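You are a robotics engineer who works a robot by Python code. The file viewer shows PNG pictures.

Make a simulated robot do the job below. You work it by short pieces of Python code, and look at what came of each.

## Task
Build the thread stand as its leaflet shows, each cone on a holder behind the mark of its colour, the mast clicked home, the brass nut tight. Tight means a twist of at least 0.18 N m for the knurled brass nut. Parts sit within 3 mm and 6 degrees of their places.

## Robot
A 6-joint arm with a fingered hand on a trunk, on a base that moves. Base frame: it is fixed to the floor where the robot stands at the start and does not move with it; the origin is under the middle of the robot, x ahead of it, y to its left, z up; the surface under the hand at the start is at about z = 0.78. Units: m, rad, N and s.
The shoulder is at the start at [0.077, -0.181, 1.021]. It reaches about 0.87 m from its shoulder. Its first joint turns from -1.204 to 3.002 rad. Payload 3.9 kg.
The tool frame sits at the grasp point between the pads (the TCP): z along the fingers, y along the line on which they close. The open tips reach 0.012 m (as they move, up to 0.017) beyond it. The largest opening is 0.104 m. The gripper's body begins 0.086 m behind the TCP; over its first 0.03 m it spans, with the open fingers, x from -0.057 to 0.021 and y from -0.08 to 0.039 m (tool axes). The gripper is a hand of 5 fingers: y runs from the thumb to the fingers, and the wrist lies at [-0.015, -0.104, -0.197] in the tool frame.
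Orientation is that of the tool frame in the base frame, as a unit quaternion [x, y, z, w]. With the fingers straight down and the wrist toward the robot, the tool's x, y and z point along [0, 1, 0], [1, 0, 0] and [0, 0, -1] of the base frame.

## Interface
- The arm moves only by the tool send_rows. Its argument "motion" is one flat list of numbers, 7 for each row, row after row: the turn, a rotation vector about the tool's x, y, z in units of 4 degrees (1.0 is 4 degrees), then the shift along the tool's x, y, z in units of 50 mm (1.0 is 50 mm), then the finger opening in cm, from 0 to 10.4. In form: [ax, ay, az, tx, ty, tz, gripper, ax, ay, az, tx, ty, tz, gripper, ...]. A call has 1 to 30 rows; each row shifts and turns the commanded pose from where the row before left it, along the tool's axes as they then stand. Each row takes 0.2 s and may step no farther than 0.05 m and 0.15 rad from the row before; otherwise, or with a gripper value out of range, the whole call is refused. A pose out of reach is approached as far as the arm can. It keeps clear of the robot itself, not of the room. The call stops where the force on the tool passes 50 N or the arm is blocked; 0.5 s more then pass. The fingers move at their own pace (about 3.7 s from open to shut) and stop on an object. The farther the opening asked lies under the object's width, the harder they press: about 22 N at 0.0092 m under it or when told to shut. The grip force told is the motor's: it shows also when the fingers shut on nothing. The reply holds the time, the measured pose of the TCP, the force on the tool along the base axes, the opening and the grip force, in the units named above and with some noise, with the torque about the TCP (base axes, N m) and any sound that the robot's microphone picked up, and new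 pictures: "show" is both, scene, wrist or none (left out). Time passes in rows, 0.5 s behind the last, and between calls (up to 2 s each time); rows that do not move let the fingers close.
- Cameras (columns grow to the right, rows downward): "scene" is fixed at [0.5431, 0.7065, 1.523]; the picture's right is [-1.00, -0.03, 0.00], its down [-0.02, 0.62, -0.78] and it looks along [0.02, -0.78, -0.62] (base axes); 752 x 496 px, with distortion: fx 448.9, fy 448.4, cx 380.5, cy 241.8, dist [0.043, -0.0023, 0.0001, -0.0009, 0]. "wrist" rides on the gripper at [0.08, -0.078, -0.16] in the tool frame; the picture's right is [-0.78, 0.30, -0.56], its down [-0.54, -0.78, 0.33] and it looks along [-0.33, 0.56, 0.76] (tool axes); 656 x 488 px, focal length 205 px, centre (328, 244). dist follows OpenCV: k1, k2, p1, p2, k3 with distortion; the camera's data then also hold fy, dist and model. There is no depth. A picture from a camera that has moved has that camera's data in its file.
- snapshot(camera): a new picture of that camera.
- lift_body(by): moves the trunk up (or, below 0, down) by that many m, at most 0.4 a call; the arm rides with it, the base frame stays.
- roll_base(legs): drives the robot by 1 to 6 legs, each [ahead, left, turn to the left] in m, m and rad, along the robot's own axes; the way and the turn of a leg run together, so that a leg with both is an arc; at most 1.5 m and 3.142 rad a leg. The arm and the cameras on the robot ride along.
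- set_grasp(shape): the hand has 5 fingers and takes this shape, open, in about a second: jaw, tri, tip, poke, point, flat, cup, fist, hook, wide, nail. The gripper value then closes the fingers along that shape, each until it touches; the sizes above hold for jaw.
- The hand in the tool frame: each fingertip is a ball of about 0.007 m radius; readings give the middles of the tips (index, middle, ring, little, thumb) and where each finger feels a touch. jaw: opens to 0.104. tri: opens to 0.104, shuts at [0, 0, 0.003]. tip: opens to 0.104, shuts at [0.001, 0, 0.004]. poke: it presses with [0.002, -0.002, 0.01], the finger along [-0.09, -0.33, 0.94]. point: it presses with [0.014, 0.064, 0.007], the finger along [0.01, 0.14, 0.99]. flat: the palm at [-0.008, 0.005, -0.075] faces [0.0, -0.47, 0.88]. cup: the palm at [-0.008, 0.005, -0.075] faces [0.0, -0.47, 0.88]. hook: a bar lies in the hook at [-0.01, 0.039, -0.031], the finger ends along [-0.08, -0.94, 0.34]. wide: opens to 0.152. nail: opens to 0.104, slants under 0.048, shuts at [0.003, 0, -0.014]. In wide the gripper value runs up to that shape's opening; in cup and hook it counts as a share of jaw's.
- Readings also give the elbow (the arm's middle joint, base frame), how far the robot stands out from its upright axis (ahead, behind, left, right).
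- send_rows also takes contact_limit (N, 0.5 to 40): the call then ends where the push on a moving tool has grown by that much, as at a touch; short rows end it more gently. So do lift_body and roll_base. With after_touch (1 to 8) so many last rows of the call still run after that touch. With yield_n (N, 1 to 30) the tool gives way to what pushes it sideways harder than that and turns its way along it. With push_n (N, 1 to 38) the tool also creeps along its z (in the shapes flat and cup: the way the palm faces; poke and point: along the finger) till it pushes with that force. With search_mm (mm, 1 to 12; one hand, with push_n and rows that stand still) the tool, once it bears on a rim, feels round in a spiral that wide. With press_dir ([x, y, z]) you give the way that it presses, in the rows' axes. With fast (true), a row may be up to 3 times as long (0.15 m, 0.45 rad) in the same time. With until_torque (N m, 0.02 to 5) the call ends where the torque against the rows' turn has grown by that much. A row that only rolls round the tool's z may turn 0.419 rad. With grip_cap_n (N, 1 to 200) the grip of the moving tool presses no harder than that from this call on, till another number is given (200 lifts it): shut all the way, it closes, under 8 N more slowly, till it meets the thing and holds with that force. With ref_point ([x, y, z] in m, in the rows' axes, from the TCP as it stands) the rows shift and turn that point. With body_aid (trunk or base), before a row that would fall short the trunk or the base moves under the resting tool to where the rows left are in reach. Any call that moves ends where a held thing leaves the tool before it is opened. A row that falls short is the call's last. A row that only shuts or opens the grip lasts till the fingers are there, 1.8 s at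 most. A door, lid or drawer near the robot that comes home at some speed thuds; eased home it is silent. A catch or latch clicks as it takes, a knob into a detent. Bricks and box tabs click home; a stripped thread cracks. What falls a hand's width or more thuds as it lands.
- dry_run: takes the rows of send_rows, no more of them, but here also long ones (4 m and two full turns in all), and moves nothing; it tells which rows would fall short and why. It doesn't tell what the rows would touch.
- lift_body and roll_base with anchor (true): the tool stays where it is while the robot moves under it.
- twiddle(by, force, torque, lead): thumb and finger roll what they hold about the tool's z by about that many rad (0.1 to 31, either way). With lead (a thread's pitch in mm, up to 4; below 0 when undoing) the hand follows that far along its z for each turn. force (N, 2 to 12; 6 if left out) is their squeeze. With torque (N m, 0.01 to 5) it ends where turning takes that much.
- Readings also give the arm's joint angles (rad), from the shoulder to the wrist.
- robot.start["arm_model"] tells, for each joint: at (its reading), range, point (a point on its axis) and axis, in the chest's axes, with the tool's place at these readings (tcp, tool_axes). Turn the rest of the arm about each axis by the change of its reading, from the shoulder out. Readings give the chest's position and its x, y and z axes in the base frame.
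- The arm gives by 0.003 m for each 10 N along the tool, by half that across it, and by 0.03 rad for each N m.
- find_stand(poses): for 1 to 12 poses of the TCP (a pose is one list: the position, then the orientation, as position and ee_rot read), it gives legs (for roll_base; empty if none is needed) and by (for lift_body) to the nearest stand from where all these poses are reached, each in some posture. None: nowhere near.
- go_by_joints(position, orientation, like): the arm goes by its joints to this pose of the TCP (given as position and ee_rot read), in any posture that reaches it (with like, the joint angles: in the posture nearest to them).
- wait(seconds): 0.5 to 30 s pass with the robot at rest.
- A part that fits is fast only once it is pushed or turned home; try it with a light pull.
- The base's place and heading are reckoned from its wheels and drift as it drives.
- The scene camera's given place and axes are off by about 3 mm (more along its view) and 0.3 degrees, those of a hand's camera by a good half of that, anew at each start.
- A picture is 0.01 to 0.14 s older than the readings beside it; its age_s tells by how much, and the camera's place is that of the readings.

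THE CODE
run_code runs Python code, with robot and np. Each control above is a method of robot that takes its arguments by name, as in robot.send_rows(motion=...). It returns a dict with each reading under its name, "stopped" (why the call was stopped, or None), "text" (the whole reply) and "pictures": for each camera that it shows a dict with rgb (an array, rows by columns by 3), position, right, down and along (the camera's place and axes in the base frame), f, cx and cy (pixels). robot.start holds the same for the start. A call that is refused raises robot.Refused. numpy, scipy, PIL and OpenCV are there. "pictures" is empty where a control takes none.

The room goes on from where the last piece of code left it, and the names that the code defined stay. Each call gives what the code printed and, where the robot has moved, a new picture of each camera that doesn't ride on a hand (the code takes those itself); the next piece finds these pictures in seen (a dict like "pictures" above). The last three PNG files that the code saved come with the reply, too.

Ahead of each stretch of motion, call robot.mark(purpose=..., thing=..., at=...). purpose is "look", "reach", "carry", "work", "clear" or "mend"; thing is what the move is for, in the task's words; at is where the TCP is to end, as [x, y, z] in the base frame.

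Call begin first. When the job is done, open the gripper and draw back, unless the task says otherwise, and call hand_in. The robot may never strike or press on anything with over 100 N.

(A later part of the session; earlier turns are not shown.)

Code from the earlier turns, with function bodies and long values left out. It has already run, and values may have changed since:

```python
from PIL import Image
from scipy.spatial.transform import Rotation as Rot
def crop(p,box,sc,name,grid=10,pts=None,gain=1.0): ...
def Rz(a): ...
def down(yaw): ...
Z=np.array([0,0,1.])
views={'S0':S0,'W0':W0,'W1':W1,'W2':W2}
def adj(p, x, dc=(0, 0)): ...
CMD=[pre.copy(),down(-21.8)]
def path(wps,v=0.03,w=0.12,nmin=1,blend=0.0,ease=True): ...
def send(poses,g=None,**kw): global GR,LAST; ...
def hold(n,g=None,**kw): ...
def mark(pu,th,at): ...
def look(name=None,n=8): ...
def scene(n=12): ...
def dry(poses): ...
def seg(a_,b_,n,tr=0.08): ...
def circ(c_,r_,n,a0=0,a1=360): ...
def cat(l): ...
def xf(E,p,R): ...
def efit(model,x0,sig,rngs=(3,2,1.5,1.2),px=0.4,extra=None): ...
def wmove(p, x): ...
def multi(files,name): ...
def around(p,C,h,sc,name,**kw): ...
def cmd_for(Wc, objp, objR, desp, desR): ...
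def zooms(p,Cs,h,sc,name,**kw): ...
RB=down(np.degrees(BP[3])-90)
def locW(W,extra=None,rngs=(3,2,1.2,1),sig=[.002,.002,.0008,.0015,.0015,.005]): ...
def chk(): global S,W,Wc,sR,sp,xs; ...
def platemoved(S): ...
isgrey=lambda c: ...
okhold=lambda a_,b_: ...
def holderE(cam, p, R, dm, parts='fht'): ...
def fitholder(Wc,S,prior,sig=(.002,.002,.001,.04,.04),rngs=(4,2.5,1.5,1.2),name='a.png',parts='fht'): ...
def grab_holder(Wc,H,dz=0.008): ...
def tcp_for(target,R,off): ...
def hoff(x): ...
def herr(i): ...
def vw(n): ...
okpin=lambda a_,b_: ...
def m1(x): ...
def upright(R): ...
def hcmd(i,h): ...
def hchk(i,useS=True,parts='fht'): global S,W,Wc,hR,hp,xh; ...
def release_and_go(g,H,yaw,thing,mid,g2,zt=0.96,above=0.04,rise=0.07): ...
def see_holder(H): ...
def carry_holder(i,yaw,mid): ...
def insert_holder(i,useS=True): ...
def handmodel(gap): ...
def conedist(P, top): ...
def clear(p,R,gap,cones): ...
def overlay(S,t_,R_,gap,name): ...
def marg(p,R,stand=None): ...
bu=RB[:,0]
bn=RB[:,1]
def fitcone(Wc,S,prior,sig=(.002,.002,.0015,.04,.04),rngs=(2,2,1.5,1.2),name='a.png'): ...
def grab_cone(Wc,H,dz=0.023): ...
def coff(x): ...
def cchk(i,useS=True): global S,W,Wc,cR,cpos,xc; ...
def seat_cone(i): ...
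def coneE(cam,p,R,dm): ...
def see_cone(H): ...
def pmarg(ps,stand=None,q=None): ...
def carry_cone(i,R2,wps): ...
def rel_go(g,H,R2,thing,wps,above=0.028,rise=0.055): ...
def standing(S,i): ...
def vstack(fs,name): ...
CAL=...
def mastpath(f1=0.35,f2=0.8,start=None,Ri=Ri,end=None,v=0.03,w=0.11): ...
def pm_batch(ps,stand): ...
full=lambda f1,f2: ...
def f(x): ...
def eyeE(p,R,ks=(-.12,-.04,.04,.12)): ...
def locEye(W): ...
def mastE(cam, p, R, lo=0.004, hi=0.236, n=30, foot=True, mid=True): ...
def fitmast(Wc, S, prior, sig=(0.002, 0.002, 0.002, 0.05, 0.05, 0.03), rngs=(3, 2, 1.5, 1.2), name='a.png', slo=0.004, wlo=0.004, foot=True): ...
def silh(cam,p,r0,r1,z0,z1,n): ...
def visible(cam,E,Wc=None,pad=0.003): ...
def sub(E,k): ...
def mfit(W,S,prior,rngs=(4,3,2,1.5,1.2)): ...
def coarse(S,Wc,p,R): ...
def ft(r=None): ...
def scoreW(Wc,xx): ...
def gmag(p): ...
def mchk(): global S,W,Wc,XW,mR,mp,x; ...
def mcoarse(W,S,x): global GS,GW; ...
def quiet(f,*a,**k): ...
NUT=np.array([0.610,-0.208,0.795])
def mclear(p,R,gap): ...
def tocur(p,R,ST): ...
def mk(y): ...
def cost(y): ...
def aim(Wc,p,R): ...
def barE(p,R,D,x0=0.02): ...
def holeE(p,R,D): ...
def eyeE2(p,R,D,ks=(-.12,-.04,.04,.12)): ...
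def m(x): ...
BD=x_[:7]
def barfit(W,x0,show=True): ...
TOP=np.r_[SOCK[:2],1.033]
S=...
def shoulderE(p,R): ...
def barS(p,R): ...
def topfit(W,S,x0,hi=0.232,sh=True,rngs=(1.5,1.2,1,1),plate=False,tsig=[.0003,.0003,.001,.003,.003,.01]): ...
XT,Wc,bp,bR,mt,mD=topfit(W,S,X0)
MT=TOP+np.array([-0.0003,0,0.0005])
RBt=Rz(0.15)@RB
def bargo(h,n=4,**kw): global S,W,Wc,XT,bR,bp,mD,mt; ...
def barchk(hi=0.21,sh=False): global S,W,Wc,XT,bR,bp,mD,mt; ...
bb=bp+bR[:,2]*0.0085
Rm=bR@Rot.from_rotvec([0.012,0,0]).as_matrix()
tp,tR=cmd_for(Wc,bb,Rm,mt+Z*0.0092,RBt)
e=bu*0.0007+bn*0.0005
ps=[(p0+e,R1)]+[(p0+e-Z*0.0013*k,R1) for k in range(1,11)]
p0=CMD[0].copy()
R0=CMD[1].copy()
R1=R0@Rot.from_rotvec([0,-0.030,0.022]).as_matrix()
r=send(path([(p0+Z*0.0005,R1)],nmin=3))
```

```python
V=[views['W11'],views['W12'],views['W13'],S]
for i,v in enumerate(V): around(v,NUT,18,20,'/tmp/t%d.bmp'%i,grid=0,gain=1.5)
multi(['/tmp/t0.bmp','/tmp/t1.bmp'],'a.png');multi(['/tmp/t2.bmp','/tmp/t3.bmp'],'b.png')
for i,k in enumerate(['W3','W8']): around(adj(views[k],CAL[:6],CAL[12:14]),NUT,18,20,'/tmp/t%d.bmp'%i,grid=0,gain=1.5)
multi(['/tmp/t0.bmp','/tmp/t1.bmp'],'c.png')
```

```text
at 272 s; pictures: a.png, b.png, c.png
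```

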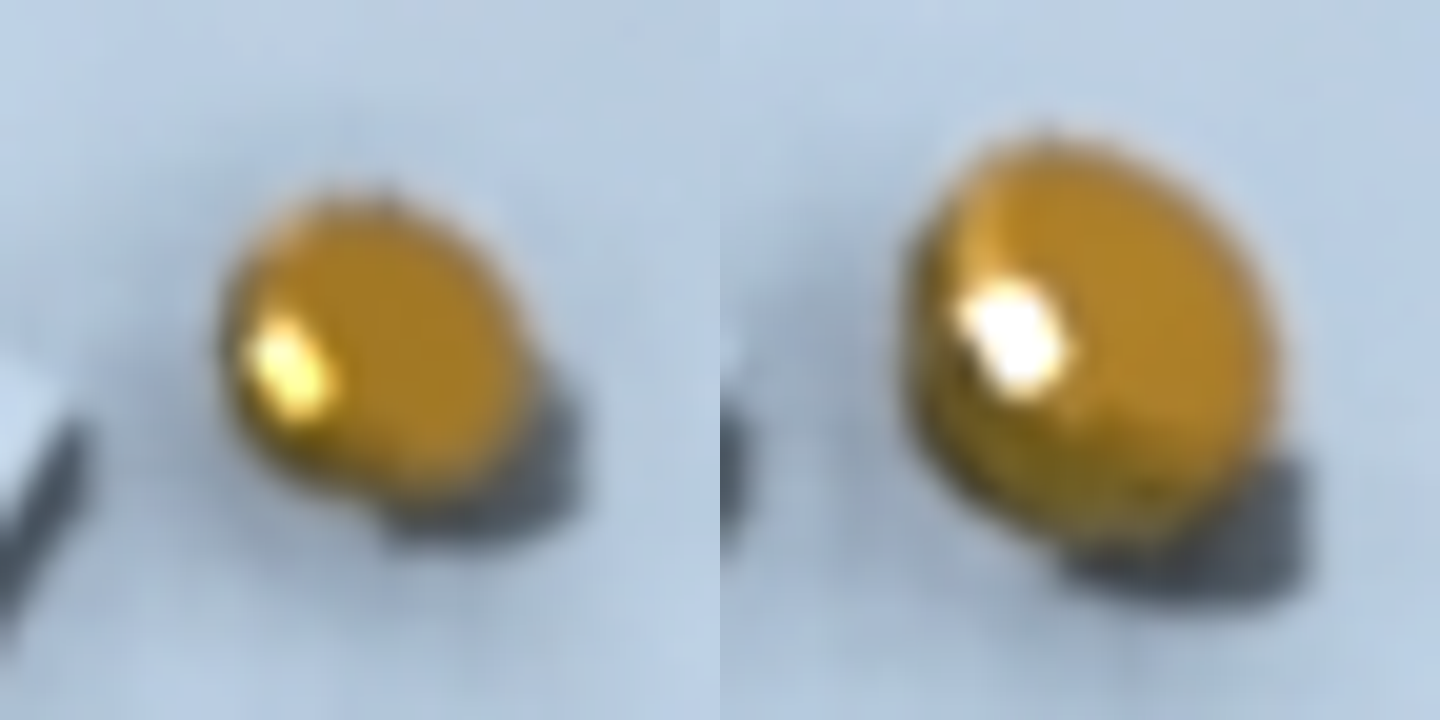

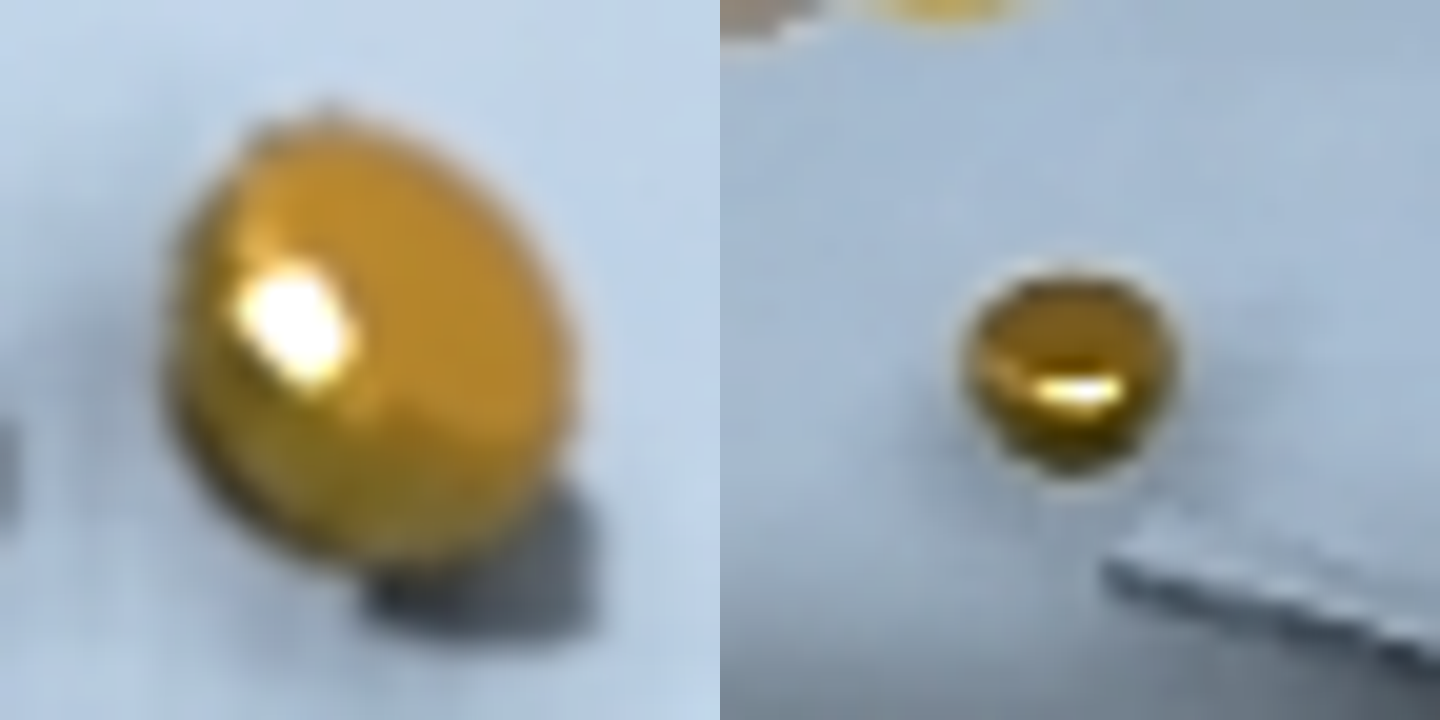

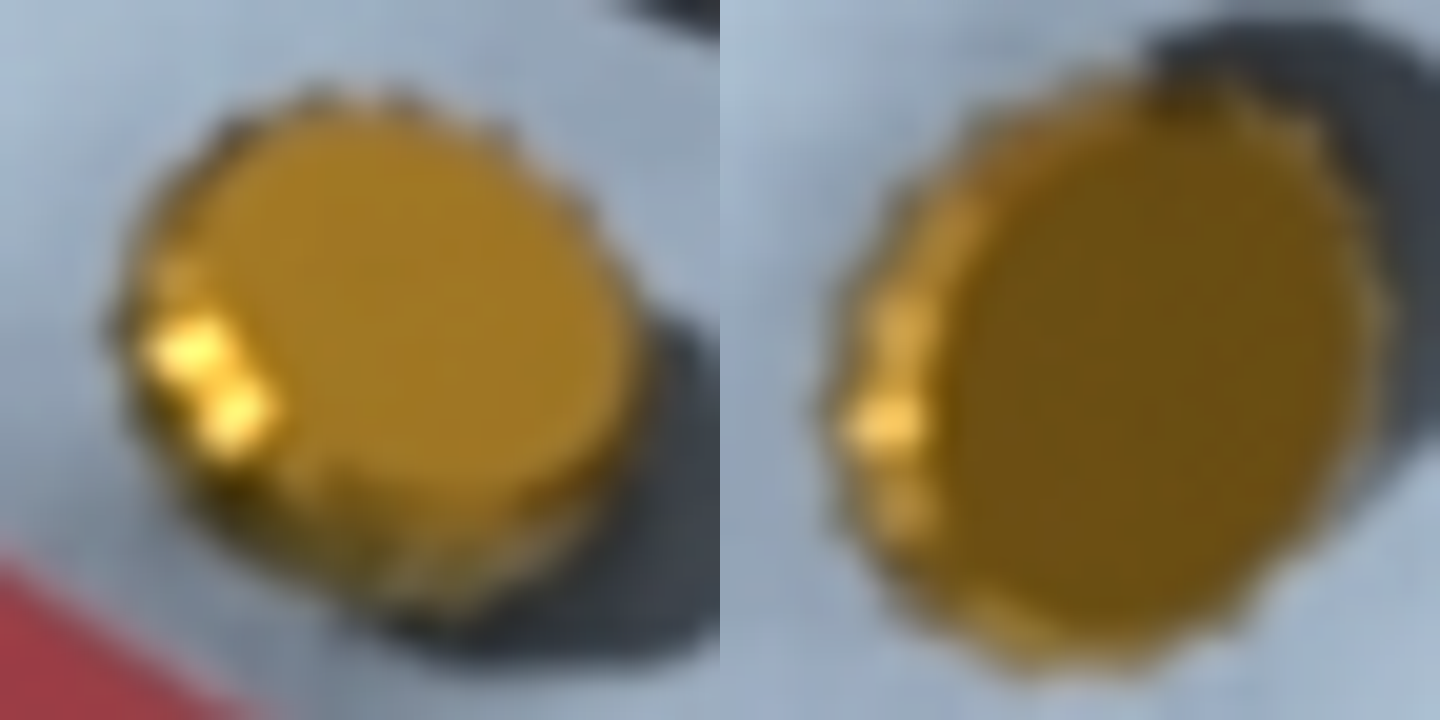

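```python
def nutE(cam,p,r_,h,R=np.eye(3),n=14,top=(-75,75),bot=(-75,75),sides=True):
    # p: top centre; R[:,2] up
    c_=(cam['position']-p)@R;a_=np.degrees(np.arctan2(c_[1],c_[0]));l=[]
    if top:l.append(circ((0,0,0),r_,n,a_+180+top[0],a_+180+top[1]))
    if bot:l.append(circ((0,0,-h),r_,n,a_+bot[0],a_+bot[1]))
    if sides:l+=[seg(Rz(a_+s)[:,0]*r_,Rz(a_+s)[:,0]*r_-Z*h,3,0.1) for s in(88,-88)]
    return xf(cat(l),p,R)
V=[views['W11'],views['W12'],views['W13'],adj(views['W3'],CAL[:6],CAL[12:14]),S]
def m(x):
    o=[(v,nutE(v,x[:3],x[3],x[4]),None,'rgb') for v in V[:3]]
    v=V[3];o.append((v,nutE(v,x[:3]+x[5:8],x[3],x[4]),None,'rgb'))
    o.append((S,nutE(S,x[:3],x[3],x[4],bot=None),None,'rgb'));return o
x_,sd=efit(m,[0.610,-0.208,0.801,0.013,0.009,0,0,0],[.003,.003,.003,.001,.003,.003,.003,.002],(3,2,1.5,1.2));print(x_*1000,sd*1000)
M=m(x_)
for i,v in enumerate(V): around(v,NUT,18,14,'/tmp/t%d.bmp'%i,grid=0,gain=1.5,pts=np.r_[M[i][1][0],circ(np.r_[x_[:2],0.785],0.008,20)[0]] if i==4 else M[i][1][0])
multi(['/tmp/t0.bmp','/tmp/t1.bmp','/tmp/t2.bmp'],'a.png');multi(['/tmp/t3.bmp','/tmp/t4.bmp'],'b.png');ND=x_.copy()
v=views['W10'];crop(v,(250,85,360,185),10,'c.png',grid=0)
```

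```text
edges [(31, 34, 0.11), (32, 34, 0.31), (31, 34, 0.21), (28, 34, 0.24), (20, 20, 0.09)]
[ 611.3902 -207.797   800.1447   13.1336    8.6295   -0.5468   -0.1844    0.6286] [0.3047 0.2139 0.3402 0.1172 0.4434 0.8428 0.3571 1.3186]
at 272 s; pictures: a.png, b.png, c.png
```

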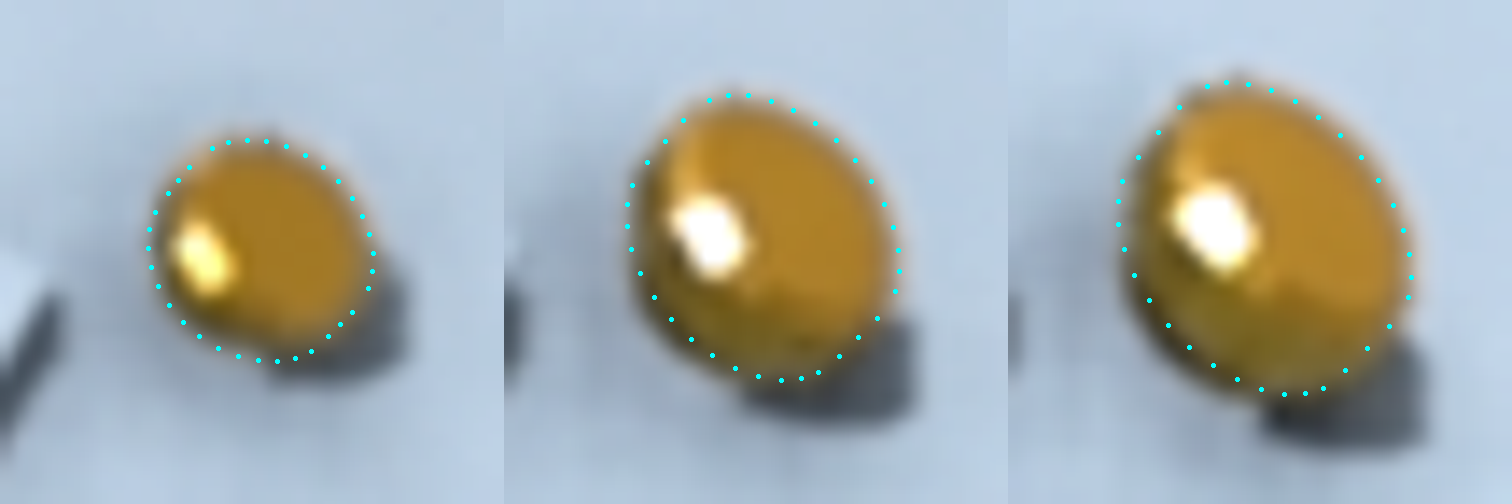

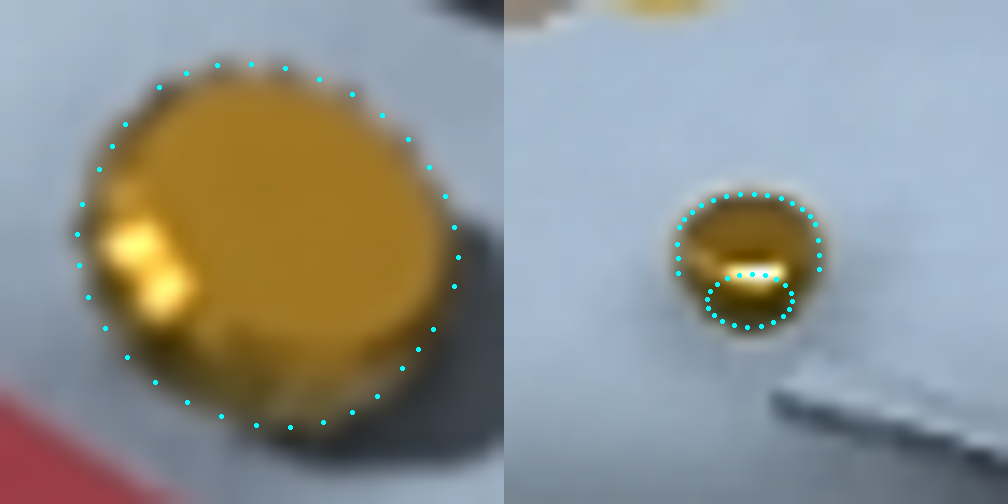

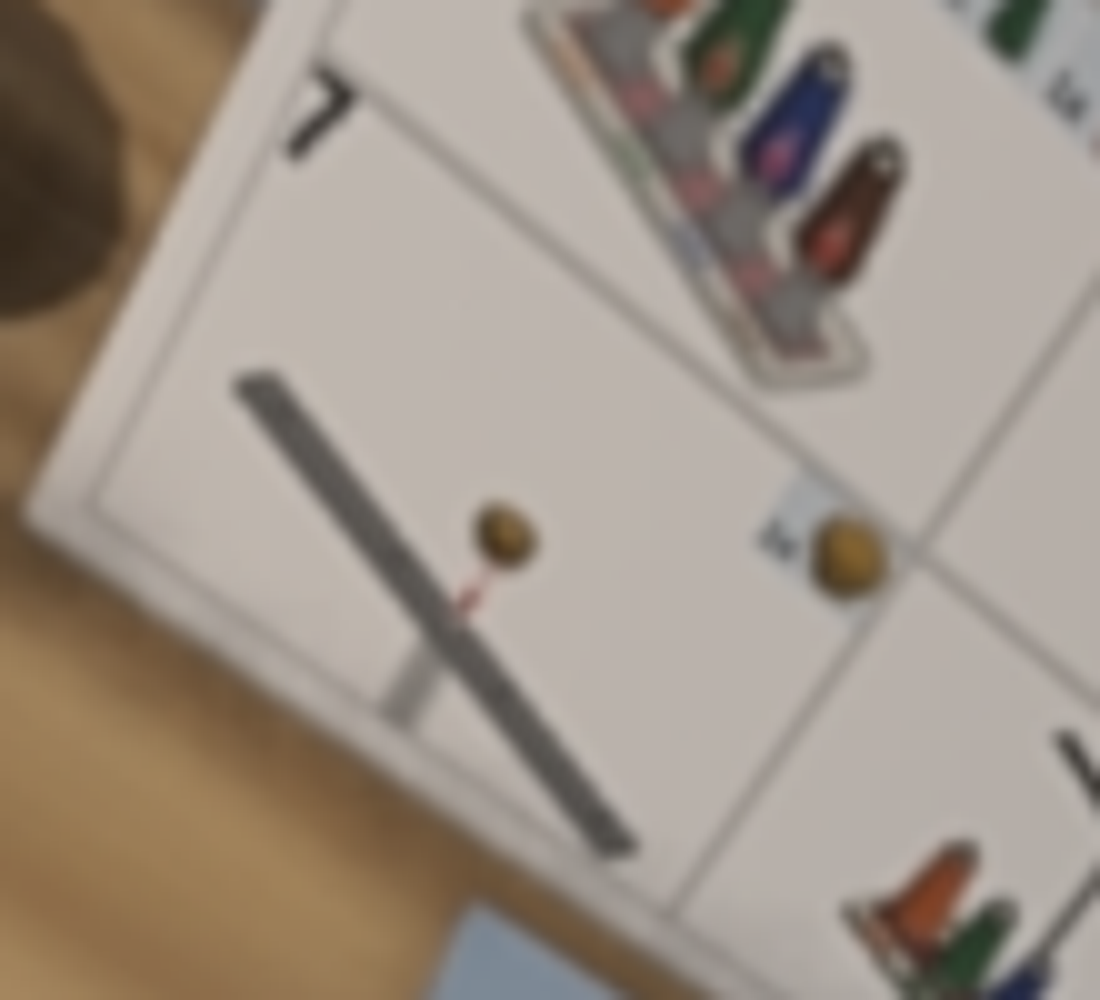

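```python
NUT=ND[:3].copy();RN=down(-30)
p0=CMD[0].copy();R0=CMD[1].copy()
wps=[(p0+Z*0.045,R0),(TOP-bu*0.19+Z*0.06,RN),(NUT+Z*0.17+bu*0.04,RN),(NUT+Z*0.09,RN)]
ps=path(wps,v=0.03,blend=0.02);print(pmarg(ps),dry(ps));print([((p-TOP)@RB*1000).round().tolist() for p,R in ps[:16]])
assert dry(ps)=='ok'
mark('clear','guide bar',p0+Z*0.045)
r=hold(1,4.5);assert r['finger_gap']>0.036
mark('reach','brass nut',ps[-1][0])
r=send(ps,4.5)
r=robot.set_grasp(shape='tip');LAST=r;print(r['text']);GR=round(r['finger_gap']*100,1)
W=look();S=scene();Image.fromarray(W['rgb']).resize((1312,976)).save('c.png')
def barS2(p,R): return xf(cat([seg((0.025,BD[0],BD[1]),(.135,BD[0],BD[1]),30,0),seg((0.02,-BD[0],BD[2]),(.135,-BD[0],BD[2]),30,0),seg((-0.02,-BD[0],BD[2]),(-.135,-BD[0],BD[2]),30,0),seg((-0.03,BD[0],BD[1]),(-.135,BD[0],BD[1]),30,0),seg((BD[3],-.009,BD[2]),(BD[3],.009,BD[2]),8,0)]),p,R)
def baron(S):
    def un(x): return MT+Z*0.0085+x[:3],RB@Rot.from_rotvec(x[3:6]).as_matrix()
    def m(x): return [(S,eyeE2(*un(x),BD),None),(S,barS2(*un(x)),None)]
    x,sd=efit(m,np.zeros(6),[.0004,.0004,.002,.02,.03,.03],(1.5,1.2,1,1));print('bar on mast',x*1000,sd*1000)
    around(S,MT,80,7,'b.png',grid=0,gain=1.3,pts=np.concatenate([k[1][0] for k in m(x)]));return un(x)
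BON=baron(S)
```

```text
(array([27, 28, 31, 33, 37, 41, 47, 43, 40, 37, 39, 43, 48, 53, 57, 56, 54, 53, 52, 51, 49, 48]), np.float64(0.11), array([ 0.6296,  0.414 ,  1.0198,  0.1344, -1.0603,  0.3416])) ok
[[-1.0, 1.0, -25.0], [-3.0, 1.0, -41.0], [-12.0, 1.0, -51.0], [-31.0, 1.0, -54.0], [-53.0, 1.0, -54.0], [-76.0, 1.0, -55.0], [-101.0, 0.0, -56.0], [-128.0, 0.0, -57.0], [-155.0, 0.0, -59.0], [-183.0, 1.0, -58.0], [-206.0, 7.0, -45.0], [-227.0, 15.0, -26.0], [-248.0, 23.0, -8.0], [-267.0, 31.0, 10.0], [-286.0, 39.0, 27.0], [-304.0, 46.0, 43.0]]
t 273.1 pos [0.7452 0.1362 1.0404] err mm [0.4 0.4 0. ] mrad [-3.4  0.1  5.6] {'stopped': None, 'force': [0.5, -0.6, 0.5], 'mean force': [-0.06, 0.04, -0.16], 'moment': [-0.01, 0.0, 0.01], 'finger_gap': 0.046, 'finger_force': 0.0, 'joint angles': [1.155, -0.229, 0.0, 0.593, -0.504, -1.262, 0.726], "joints allow a turn about the tool's z of": [0.175, -1.222]}
t 278.4 pos [ 0.6102 -0.2089  0.8903] err mm [-1.2 -1.1  0.2] mrad [-4.5 -0.3  7.2] {'stopped': None, 'force': [0.1, -0.2, 0.7], 'moment': [0.0, -0.01, 0.03], 'finger_gap': 0.046, 'finger_force': 0.1, 'joint angles': [0.611, 0.415, 0.0, 1.065, 0.127, -1.082, 0.346], "joints allow a turn about the tool's z of": [1.047, -0.873]}
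time_s: 279.3
position: [0.6103, -0.2087, 0.8904]
ee_rot: [0.864, 0.503, 0.0, 0.002]
force: [-0.1, -0.5, 0.6]
moment: [-0.01, 0.01, -0.01]
finger_gap: 0.0923
finger_force: 0.1
shape: tip
fingertips: [[0.0008, 0.058, 0.0012], [-0.0092, -0.0031, -0.0434], [-0.0249, -0.007, -0.0549], [-0.0362, -0.008, -0.0625], [0.0001, -0.0589, 0.0023]]
joint angles: [0.611, 0.415, 0.0, 1.065, 0.127, -1.082, 0.346]
elbow: [0.229, -0.0338, 1.0645]
trunk travel left (down, up): [-0.401, 0.056]
robot x, y, heading: [0.0231, 0.2834, -0.012]
stands out: [0.653, 0.326, 0.284, 0.55]
chest position: [-0.001, 0.2795, 1.2983]
chest axes: [[0.9999, -0.011, -0.0107], [0.011, 0.9999, 0.0033], [0.0107, -0.0034, 0.9999]]
cam-tool minus cmd [ 0.4 -0.  -0.3] [-2.8 -4.8  6.9]
edges [(105, 112, 0.11), (127, 128, 0.09)]
bar on mast [ -0.0584   0.04    -0.264  -23.6777  -0.4563 -18.2168] [ 0.1615  0.3664  0.3327 10.2088  1.9059  1.8139]
at 284 s; pictures: scene, c.png, b.png
```

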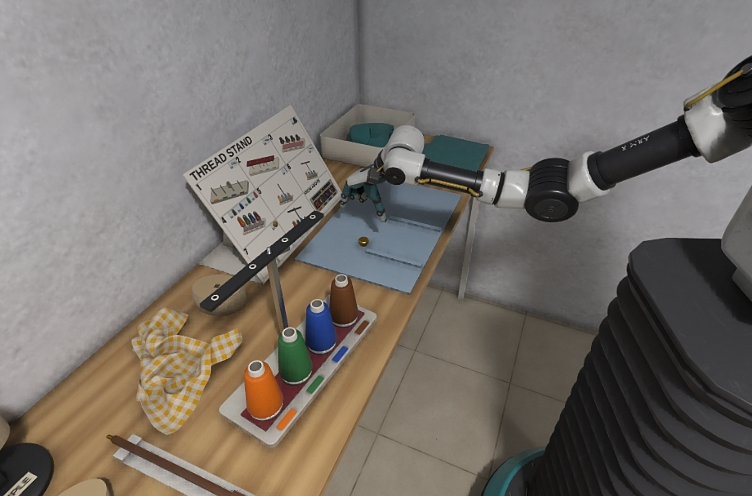

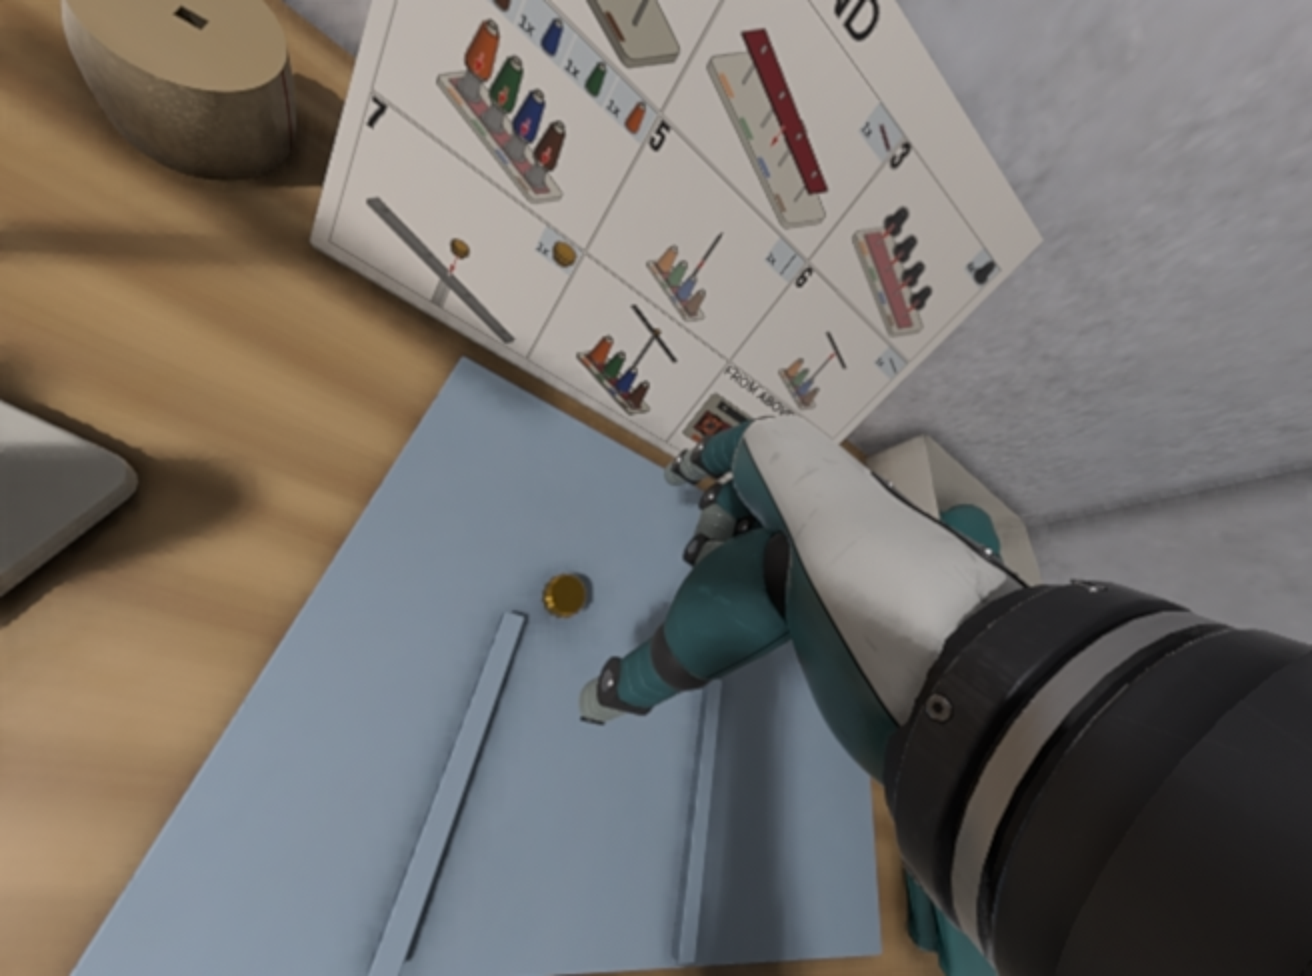

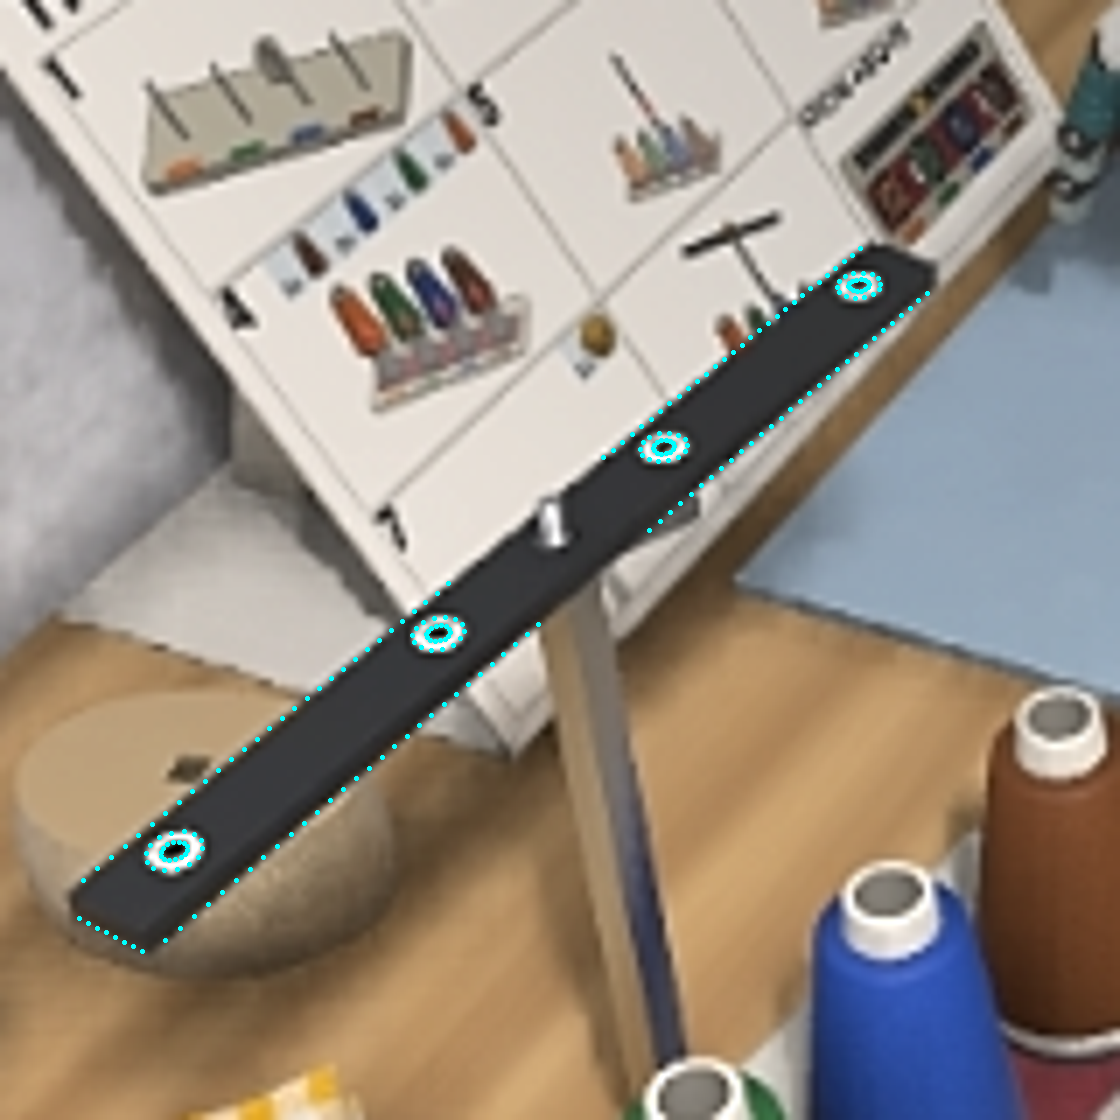

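```python
def locNut(W,z=0.0005):
    def m(x):
        Wc=wmove(W,x);return [(Wc,nutE(Wc,NUT,ND[3],ND[4]),None,'rgb')]
    x,sd=efit(m,[0,0,z,0,0,0],[.003,.003,.0005,.001,.001,.001],(3,2,1.5,1.2));print('loc',x*1000,sd*1000);Wc=wmove(W,x)
    print('nut top in tool',(NUT-Wc['tool'][0])@Wc['tool'][1]*1000,Rot.from_matrix(RN.T@Wc['tool'][1]).as_rotvec()*1000)
    around(Wc,NUT,45,10,'/tmp/t0.bmp',grid=0,gain=1.4,pts=m(x)[0][1][0]);return Wc
Wc=locNut(W);views['W14']=Wc
tp,tR=aim(Wc,NUT+Z*0.018,RN)
mark('reach','brass nut',tp)
r=send(path([(tp,tR)],v=0.012,nmin=9),4.0);print(r['fingertips'])
W=look();S=scene();Wc=locNut(W);views['W15']=Wc
around(S,NUT+Z*0.01,25,18,'/tmp/t1.bmp',grid=0,gain=1.4,pts=Wc['tool'][0]+np.array(r['fingertips'])[[0,4]]@Wc['tool'][1].T);multi(['/tmp/t0.bmp','/tmp/t1.bmp'],'a.png')
```

```text
edges [(34, 34, 0.39)]
loc [ 1.003  -0.3203  0.7713 -0.0116 -0.0007 -0.    ] [0.2005 0.2917 0.4908 0.9995 0.9994 1.    ]
nut top in tool [-0.3682 -1.9036 90.45  ] [-5.616  -0.0533 -6.9227]
t 286.4 pos [ 0.6112 -0.2078  0.8175] err mm [ 1.2 -0.4 -0.2] mrad [-4.8 -1.4  4.2] {'stopped': None, 'force': [-0.3, 0.2, -1.1], 'moment': [-0.02, -0.01, 0.01], 'finger_gap': 0.0402, 'finger_force': 0.0, 'joint angles': [0.644, 0.365, 0.0, 0.787, 0.08, -0.84, 0.349], "joints allow a turn about the tool's z of": [0.698, -0.524]}
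[[-0.0004, 0.0277, 0.0039], [-0.0091, -0.0037, -0.0471], [-0.0249, -0.007, -0.0549], [-0.0362, -0.008, -0.0625], [0.0001, -0.0278, 0.0027]]
cam-tool minus cmd [ 2.3  1.4 -0.8] [-1.9 -5.1  6.1]
edges [(31, 34, 0.38)]
loc [ 0.5151 -0.5664  0.6704 -0.0256  0.0007  0.0002] [0.1722 0.309  0.472  0.9998 0.9999 1.    ]
nut top in tool [-1.7474 -0.6443 17.4312] [0.2449 0.8917 0.7757]
at 286 s; pictures: scene, a.png
```

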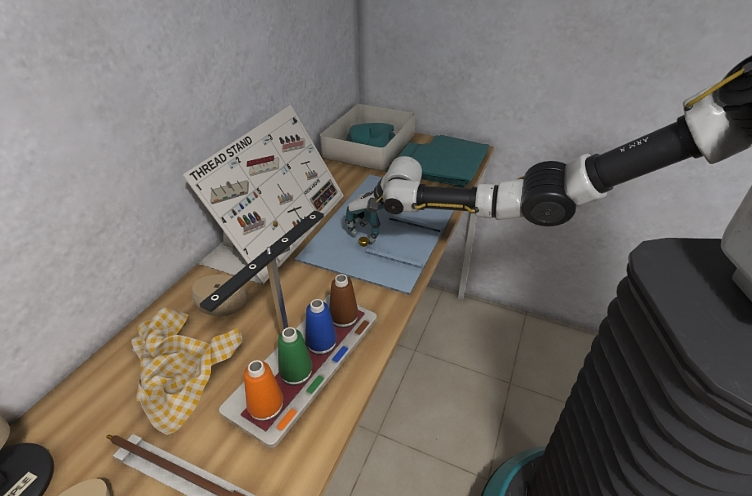

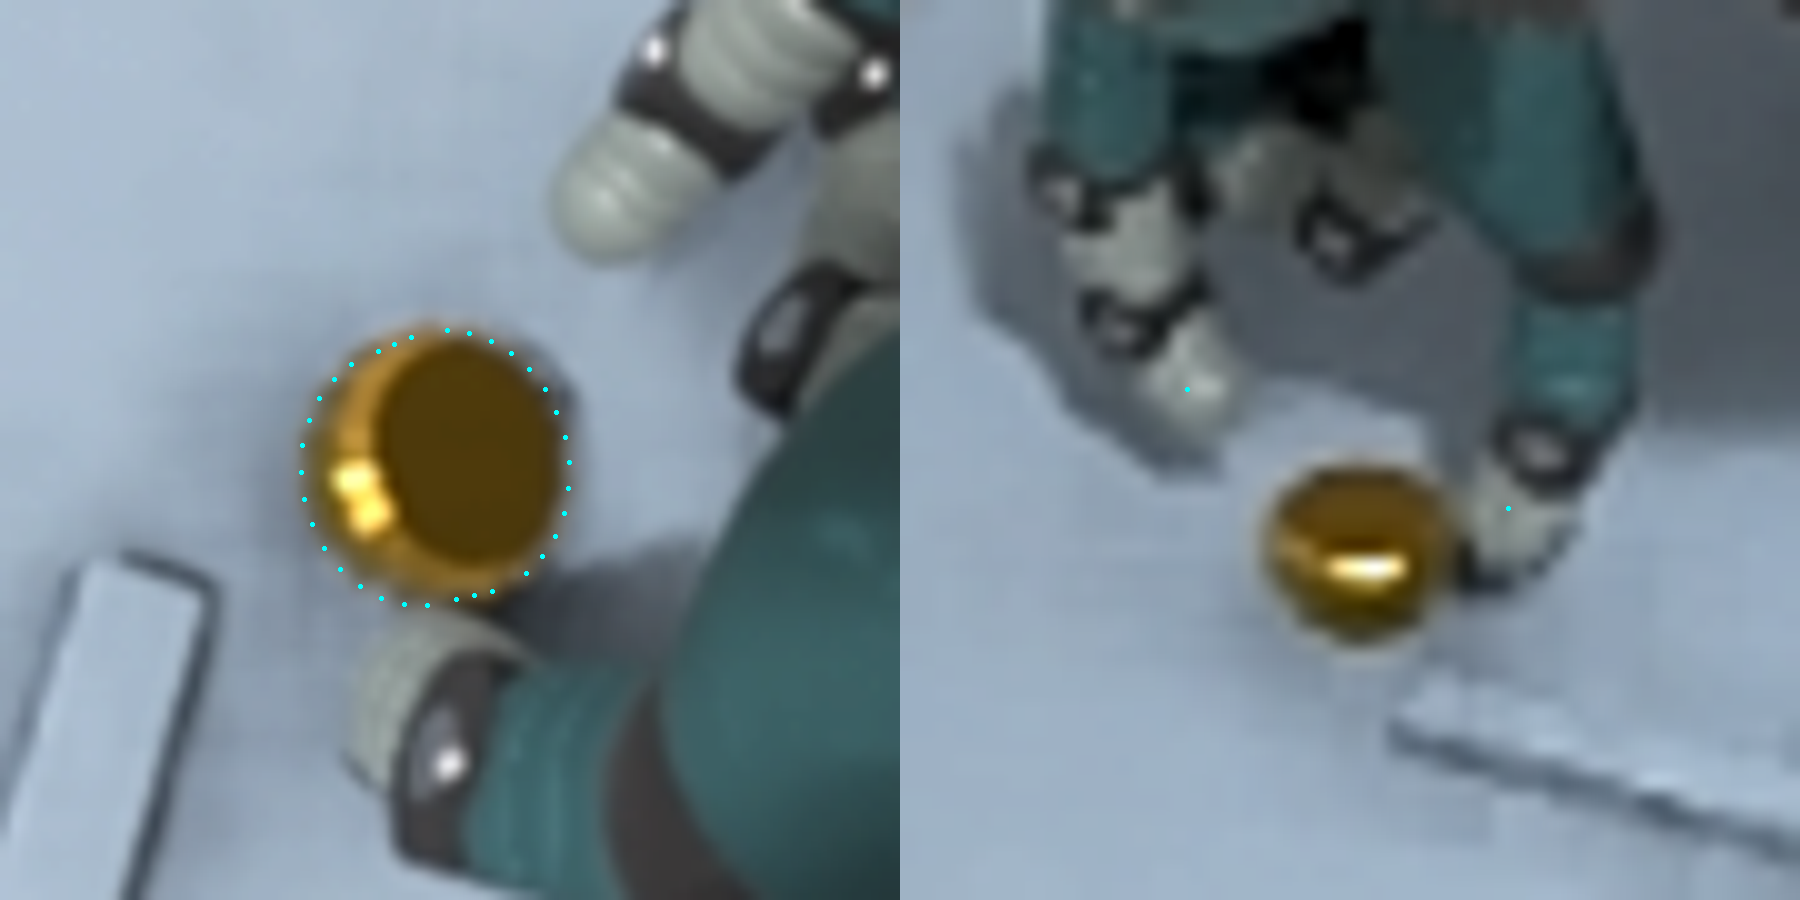

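```python
tp,tR=aim(Wc,NUT+Z*0.0002+RN[:,0]*0.0003,Wc['tool'][1])
mark('reach','brass nut',tp)
r=send(path([(tp,tR)],v=0.006,nmin=4),3.5);print(r['fingertips'])
W=look();S=scene();Wc=locNut(W);views['W16']=Wc
around(S,NUT+Z*0.01,25,18,'/tmp/t1.bmp',grid=0,gain=1.4,pts=Wc['tool'][0]+np.array(r['fingertips'])[[0,4]]@Wc['tool'][1].T);multi(['/tmp/t0.bmp','/tmp/t1.bmp'],'a.png')
```

```text
t 287.6 pos [ 0.609  -0.2095  0.8016] err mm [ 0.3 -1.2  1.1] mrad [-4.8 -1.4  4.2] {'stopped': None, 'force': [0.3, -0.1, -0.6], 'moment': [0.0, -0.02, 0.02], 'finger_gap': 0.0364, 'finger_force': 0.0, 'joint angles': [0.667, 0.356, 0.0, 0.691, 0.073, -0.766, 0.342], "joints allow a turn about the tool's z of": [0.524, -0.524]}
[[0.0, 0.0237, 0.0044], [-0.0091, -0.0037, -0.0471], [-0.0249, -0.007, -0.0549], [-0.0373, -0.0078, -0.0622], [0.0, -0.0249, 0.0033]]
cam-tool minus cmd [ 1.  -1.   0.4] [-4.  -4.8  5.9]
edges [(28, 34, 0.23)]
loc [ 0.3316  2.1291  0.6898 -0.012  -0.0049  0.0003] [0.1596 0.3268 0.4577 0.9997 0.9999 1.    ]
nut top in tool [0.2043 1.423  1.3641] [-0.4983 -1.0118  1.038 ]
at 288 s; pictures: scene, a.png
```

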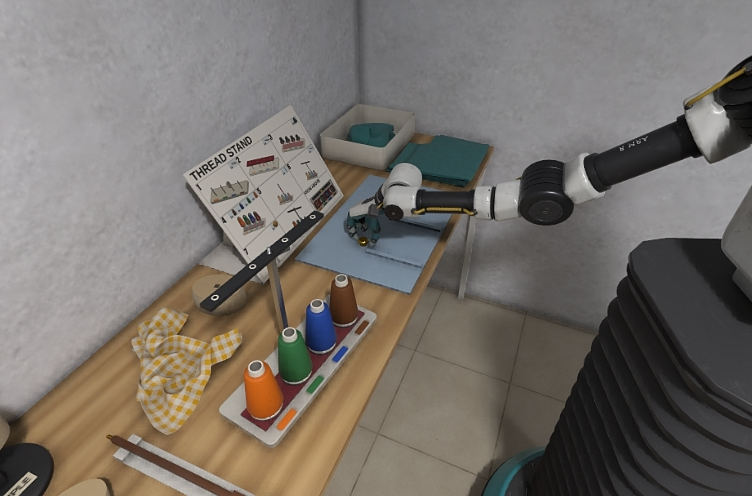

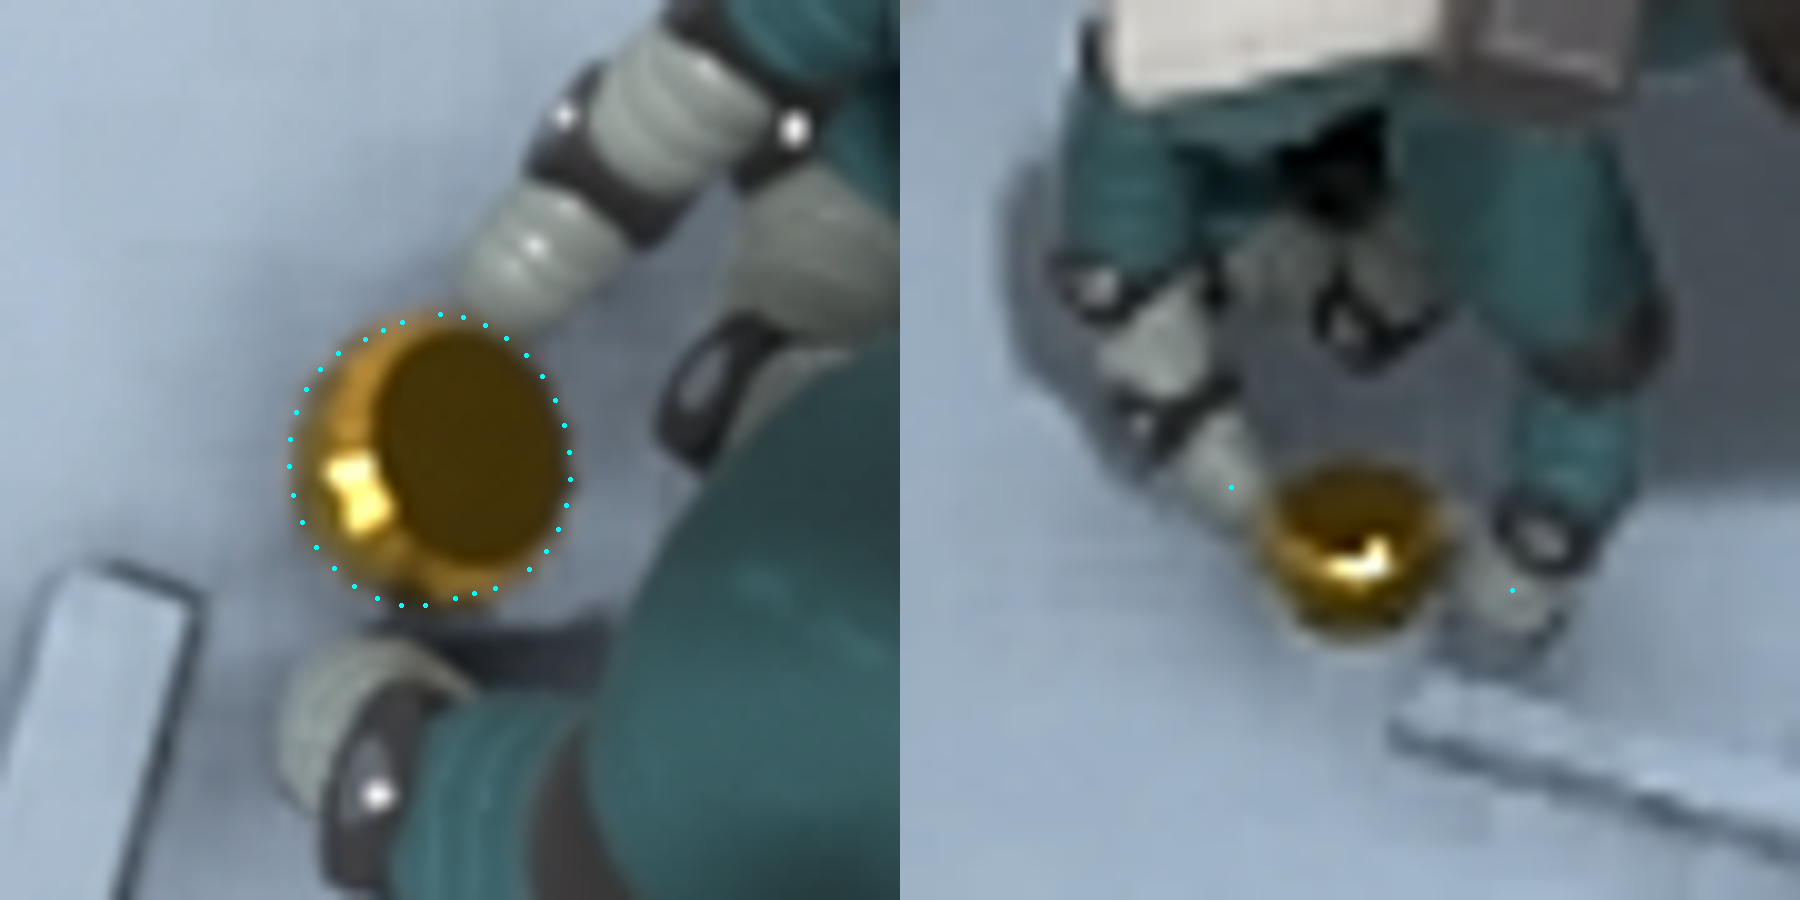

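```python
def faceE(cam,p,R,r_,z,n=16):
    c_=(cam['position']-p)@R;a_=np.degrees(np.arctan2(c_[1],c_[0]))
    return xf(cat([circ((0,0,z),r_,n//2,a_+25,a_+95),circ((0,0,z),r_,n//2,a_-95,a_-25)]),p,R)
V=[views['W14'],views['W15'],views['W16'],views['W12'],views['W13']]
def m(x):
    o=[]
    for i,v in enumerate(V):
        p=NUT+np.r_[x[4+2*i:6+2*i],0];o.append((v,nutE(v,p,x[0],x[1]),None,'rgb'))
        if i<3:o.append((v,faceE(v,p,np.eye(3),x[2],x[3]),None))
    return o
x_,sd=efit(m,[ND[3],ND[4],0.011,0.001]+[0]*10,[.001,.002,.001,.002]+[.0005]*10,(2,1.5,1.2,1));print(x_*1000,sd[:4]*1000);NG=x_[:4]
r=send([(CMD[0]+RN[:,1]*0.0009-Z*0.001,CMD[1])],3.5)
r=hold(3,0,grip_cap_n=8);print(r['fingertips'])
W=look();S=scene()
FL=np.diag([1.,-1,-1])
def nutW(W,p,R):
    E=nutE(W,p,NG[0],NG[1],R,n=18);t_,R_=W['tool'];loc=(E[0]-p)@R_;k=~((loc[:,1]<0)&(np.abs(loc[:,0])<0.0075))
    return [(W,sub(E,k),None,'rgb'),(W,faceE(W,p,R,NG[2],NG[3]),None)]
def nutfit(W,x0,sig=[.001,.0005,.0005,.05,.1]):
    t_,R_=W['tool']
    def un(x):
        R=R_@Rot.from_rotvec([x[3],x[4],0]).as_matrix()@FL;return t_+R_@x[:3]+R[:,2]*0.004,R
    def m(x): return nutW(W,*un(x))
    x,sd=efit(m,x0,sig,(2,1.5,1.2,1));print('nut band centre in hand',x*1000,sd*1000)
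    around(W,un(x)[0],35,13,'/tmp/t0.bmp',grid=0,gain=1.4,pts=np.concatenate([k[1][0] for k in m(x)]));return x
xn=nutfit(W,[0,0,0.004,0,0])
around(S,NUT+Z*0.01,25,18,'/tmp/t1.bmp',grid=0,gain=1.4);multi(['/tmp/t0.bmp','/tmp/t1.bmp'],'a.png')
```

```text
edges [(34, 34, 0.22), (12, 16, 0.12), (31, 34, 0.32), (16, 16, 0.02), (28, 34, 0.13), (16, 16, 0.03), (29, 34, 0.11), (29, 34, 0.18)]
[12.9198  8.4082 11.0754  2.8018  0.0094  0.1841  0.241   0.2579 -0.2342  0.1116 -0.1493  0.102   0.2988 -0.4183] [0.0784 0.3368 0.1004 0.3671]
t 288.1 pos [ 0.6098 -0.2095  0.7994] err mm [ 0.3 -0.7 -0.1] mrad [-5.6 -4.1  4.2] {'stopped': None, 'force': [0.8, 0.3, 0.0], 'moment': [-0.02, -0.01, -0.04], 'finger_gap': 0.0364, 'finger_force': 0.1, 'touch': [[0.003, 0.0259, 0.0121], None, None, None, None], 'joint angles': [0.672, 0.356, 0.0, 0.681, 0.073, -0.759, 0.34], "joints allow a turn about the tool's z of": [0.524, -0.524]}
t 290.1 pos [ 0.6096 -0.2095  0.7996] err mm [ 0.1 -0.7  0.1] mrad [-5.6 -4.1  4.2] {'stopped': None, 'force': [0.1, 0.2, 2.2], 'mean force': [0.56, 0.0, 1.46], 'moment': [0.01, -0.01, 0.0], 'finger_gap': 0.0234, 'finger_force': 4.1, 'touch': [[0.0021, 0.0148, 0.0069], None, None, None, [0.002, -0.0144, 0.0023]], 'joint angles': [0.672, 0.356, 0.0, 0.681, 0.073, -0.759, 0.34], "joints allow a turn about the tool's z of": [0.524, -0.524]}
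[[0.0002, 0.0181, 0.0035], [-0.0081, -0.0023, -0.0559], [-0.0254, -0.0066, -0.0625], [-0.0359, -0.0071, -0.0675], [0.0004, -0.0206, 0.0026]]
cam-tool minus cmd [0.2 0.9 0. ] [-4.8 -3.9  6.3]
edges [(30, 34, 0.2), (15, 16, 0.1)]
nut band centre in hand [  1.0716   0.1464   4.0493 -20.9012   6.0226] [ 0.2207  0.2328  0.4114 16.765  15.8418]
at 290 s; pictures: scene, a.png
```

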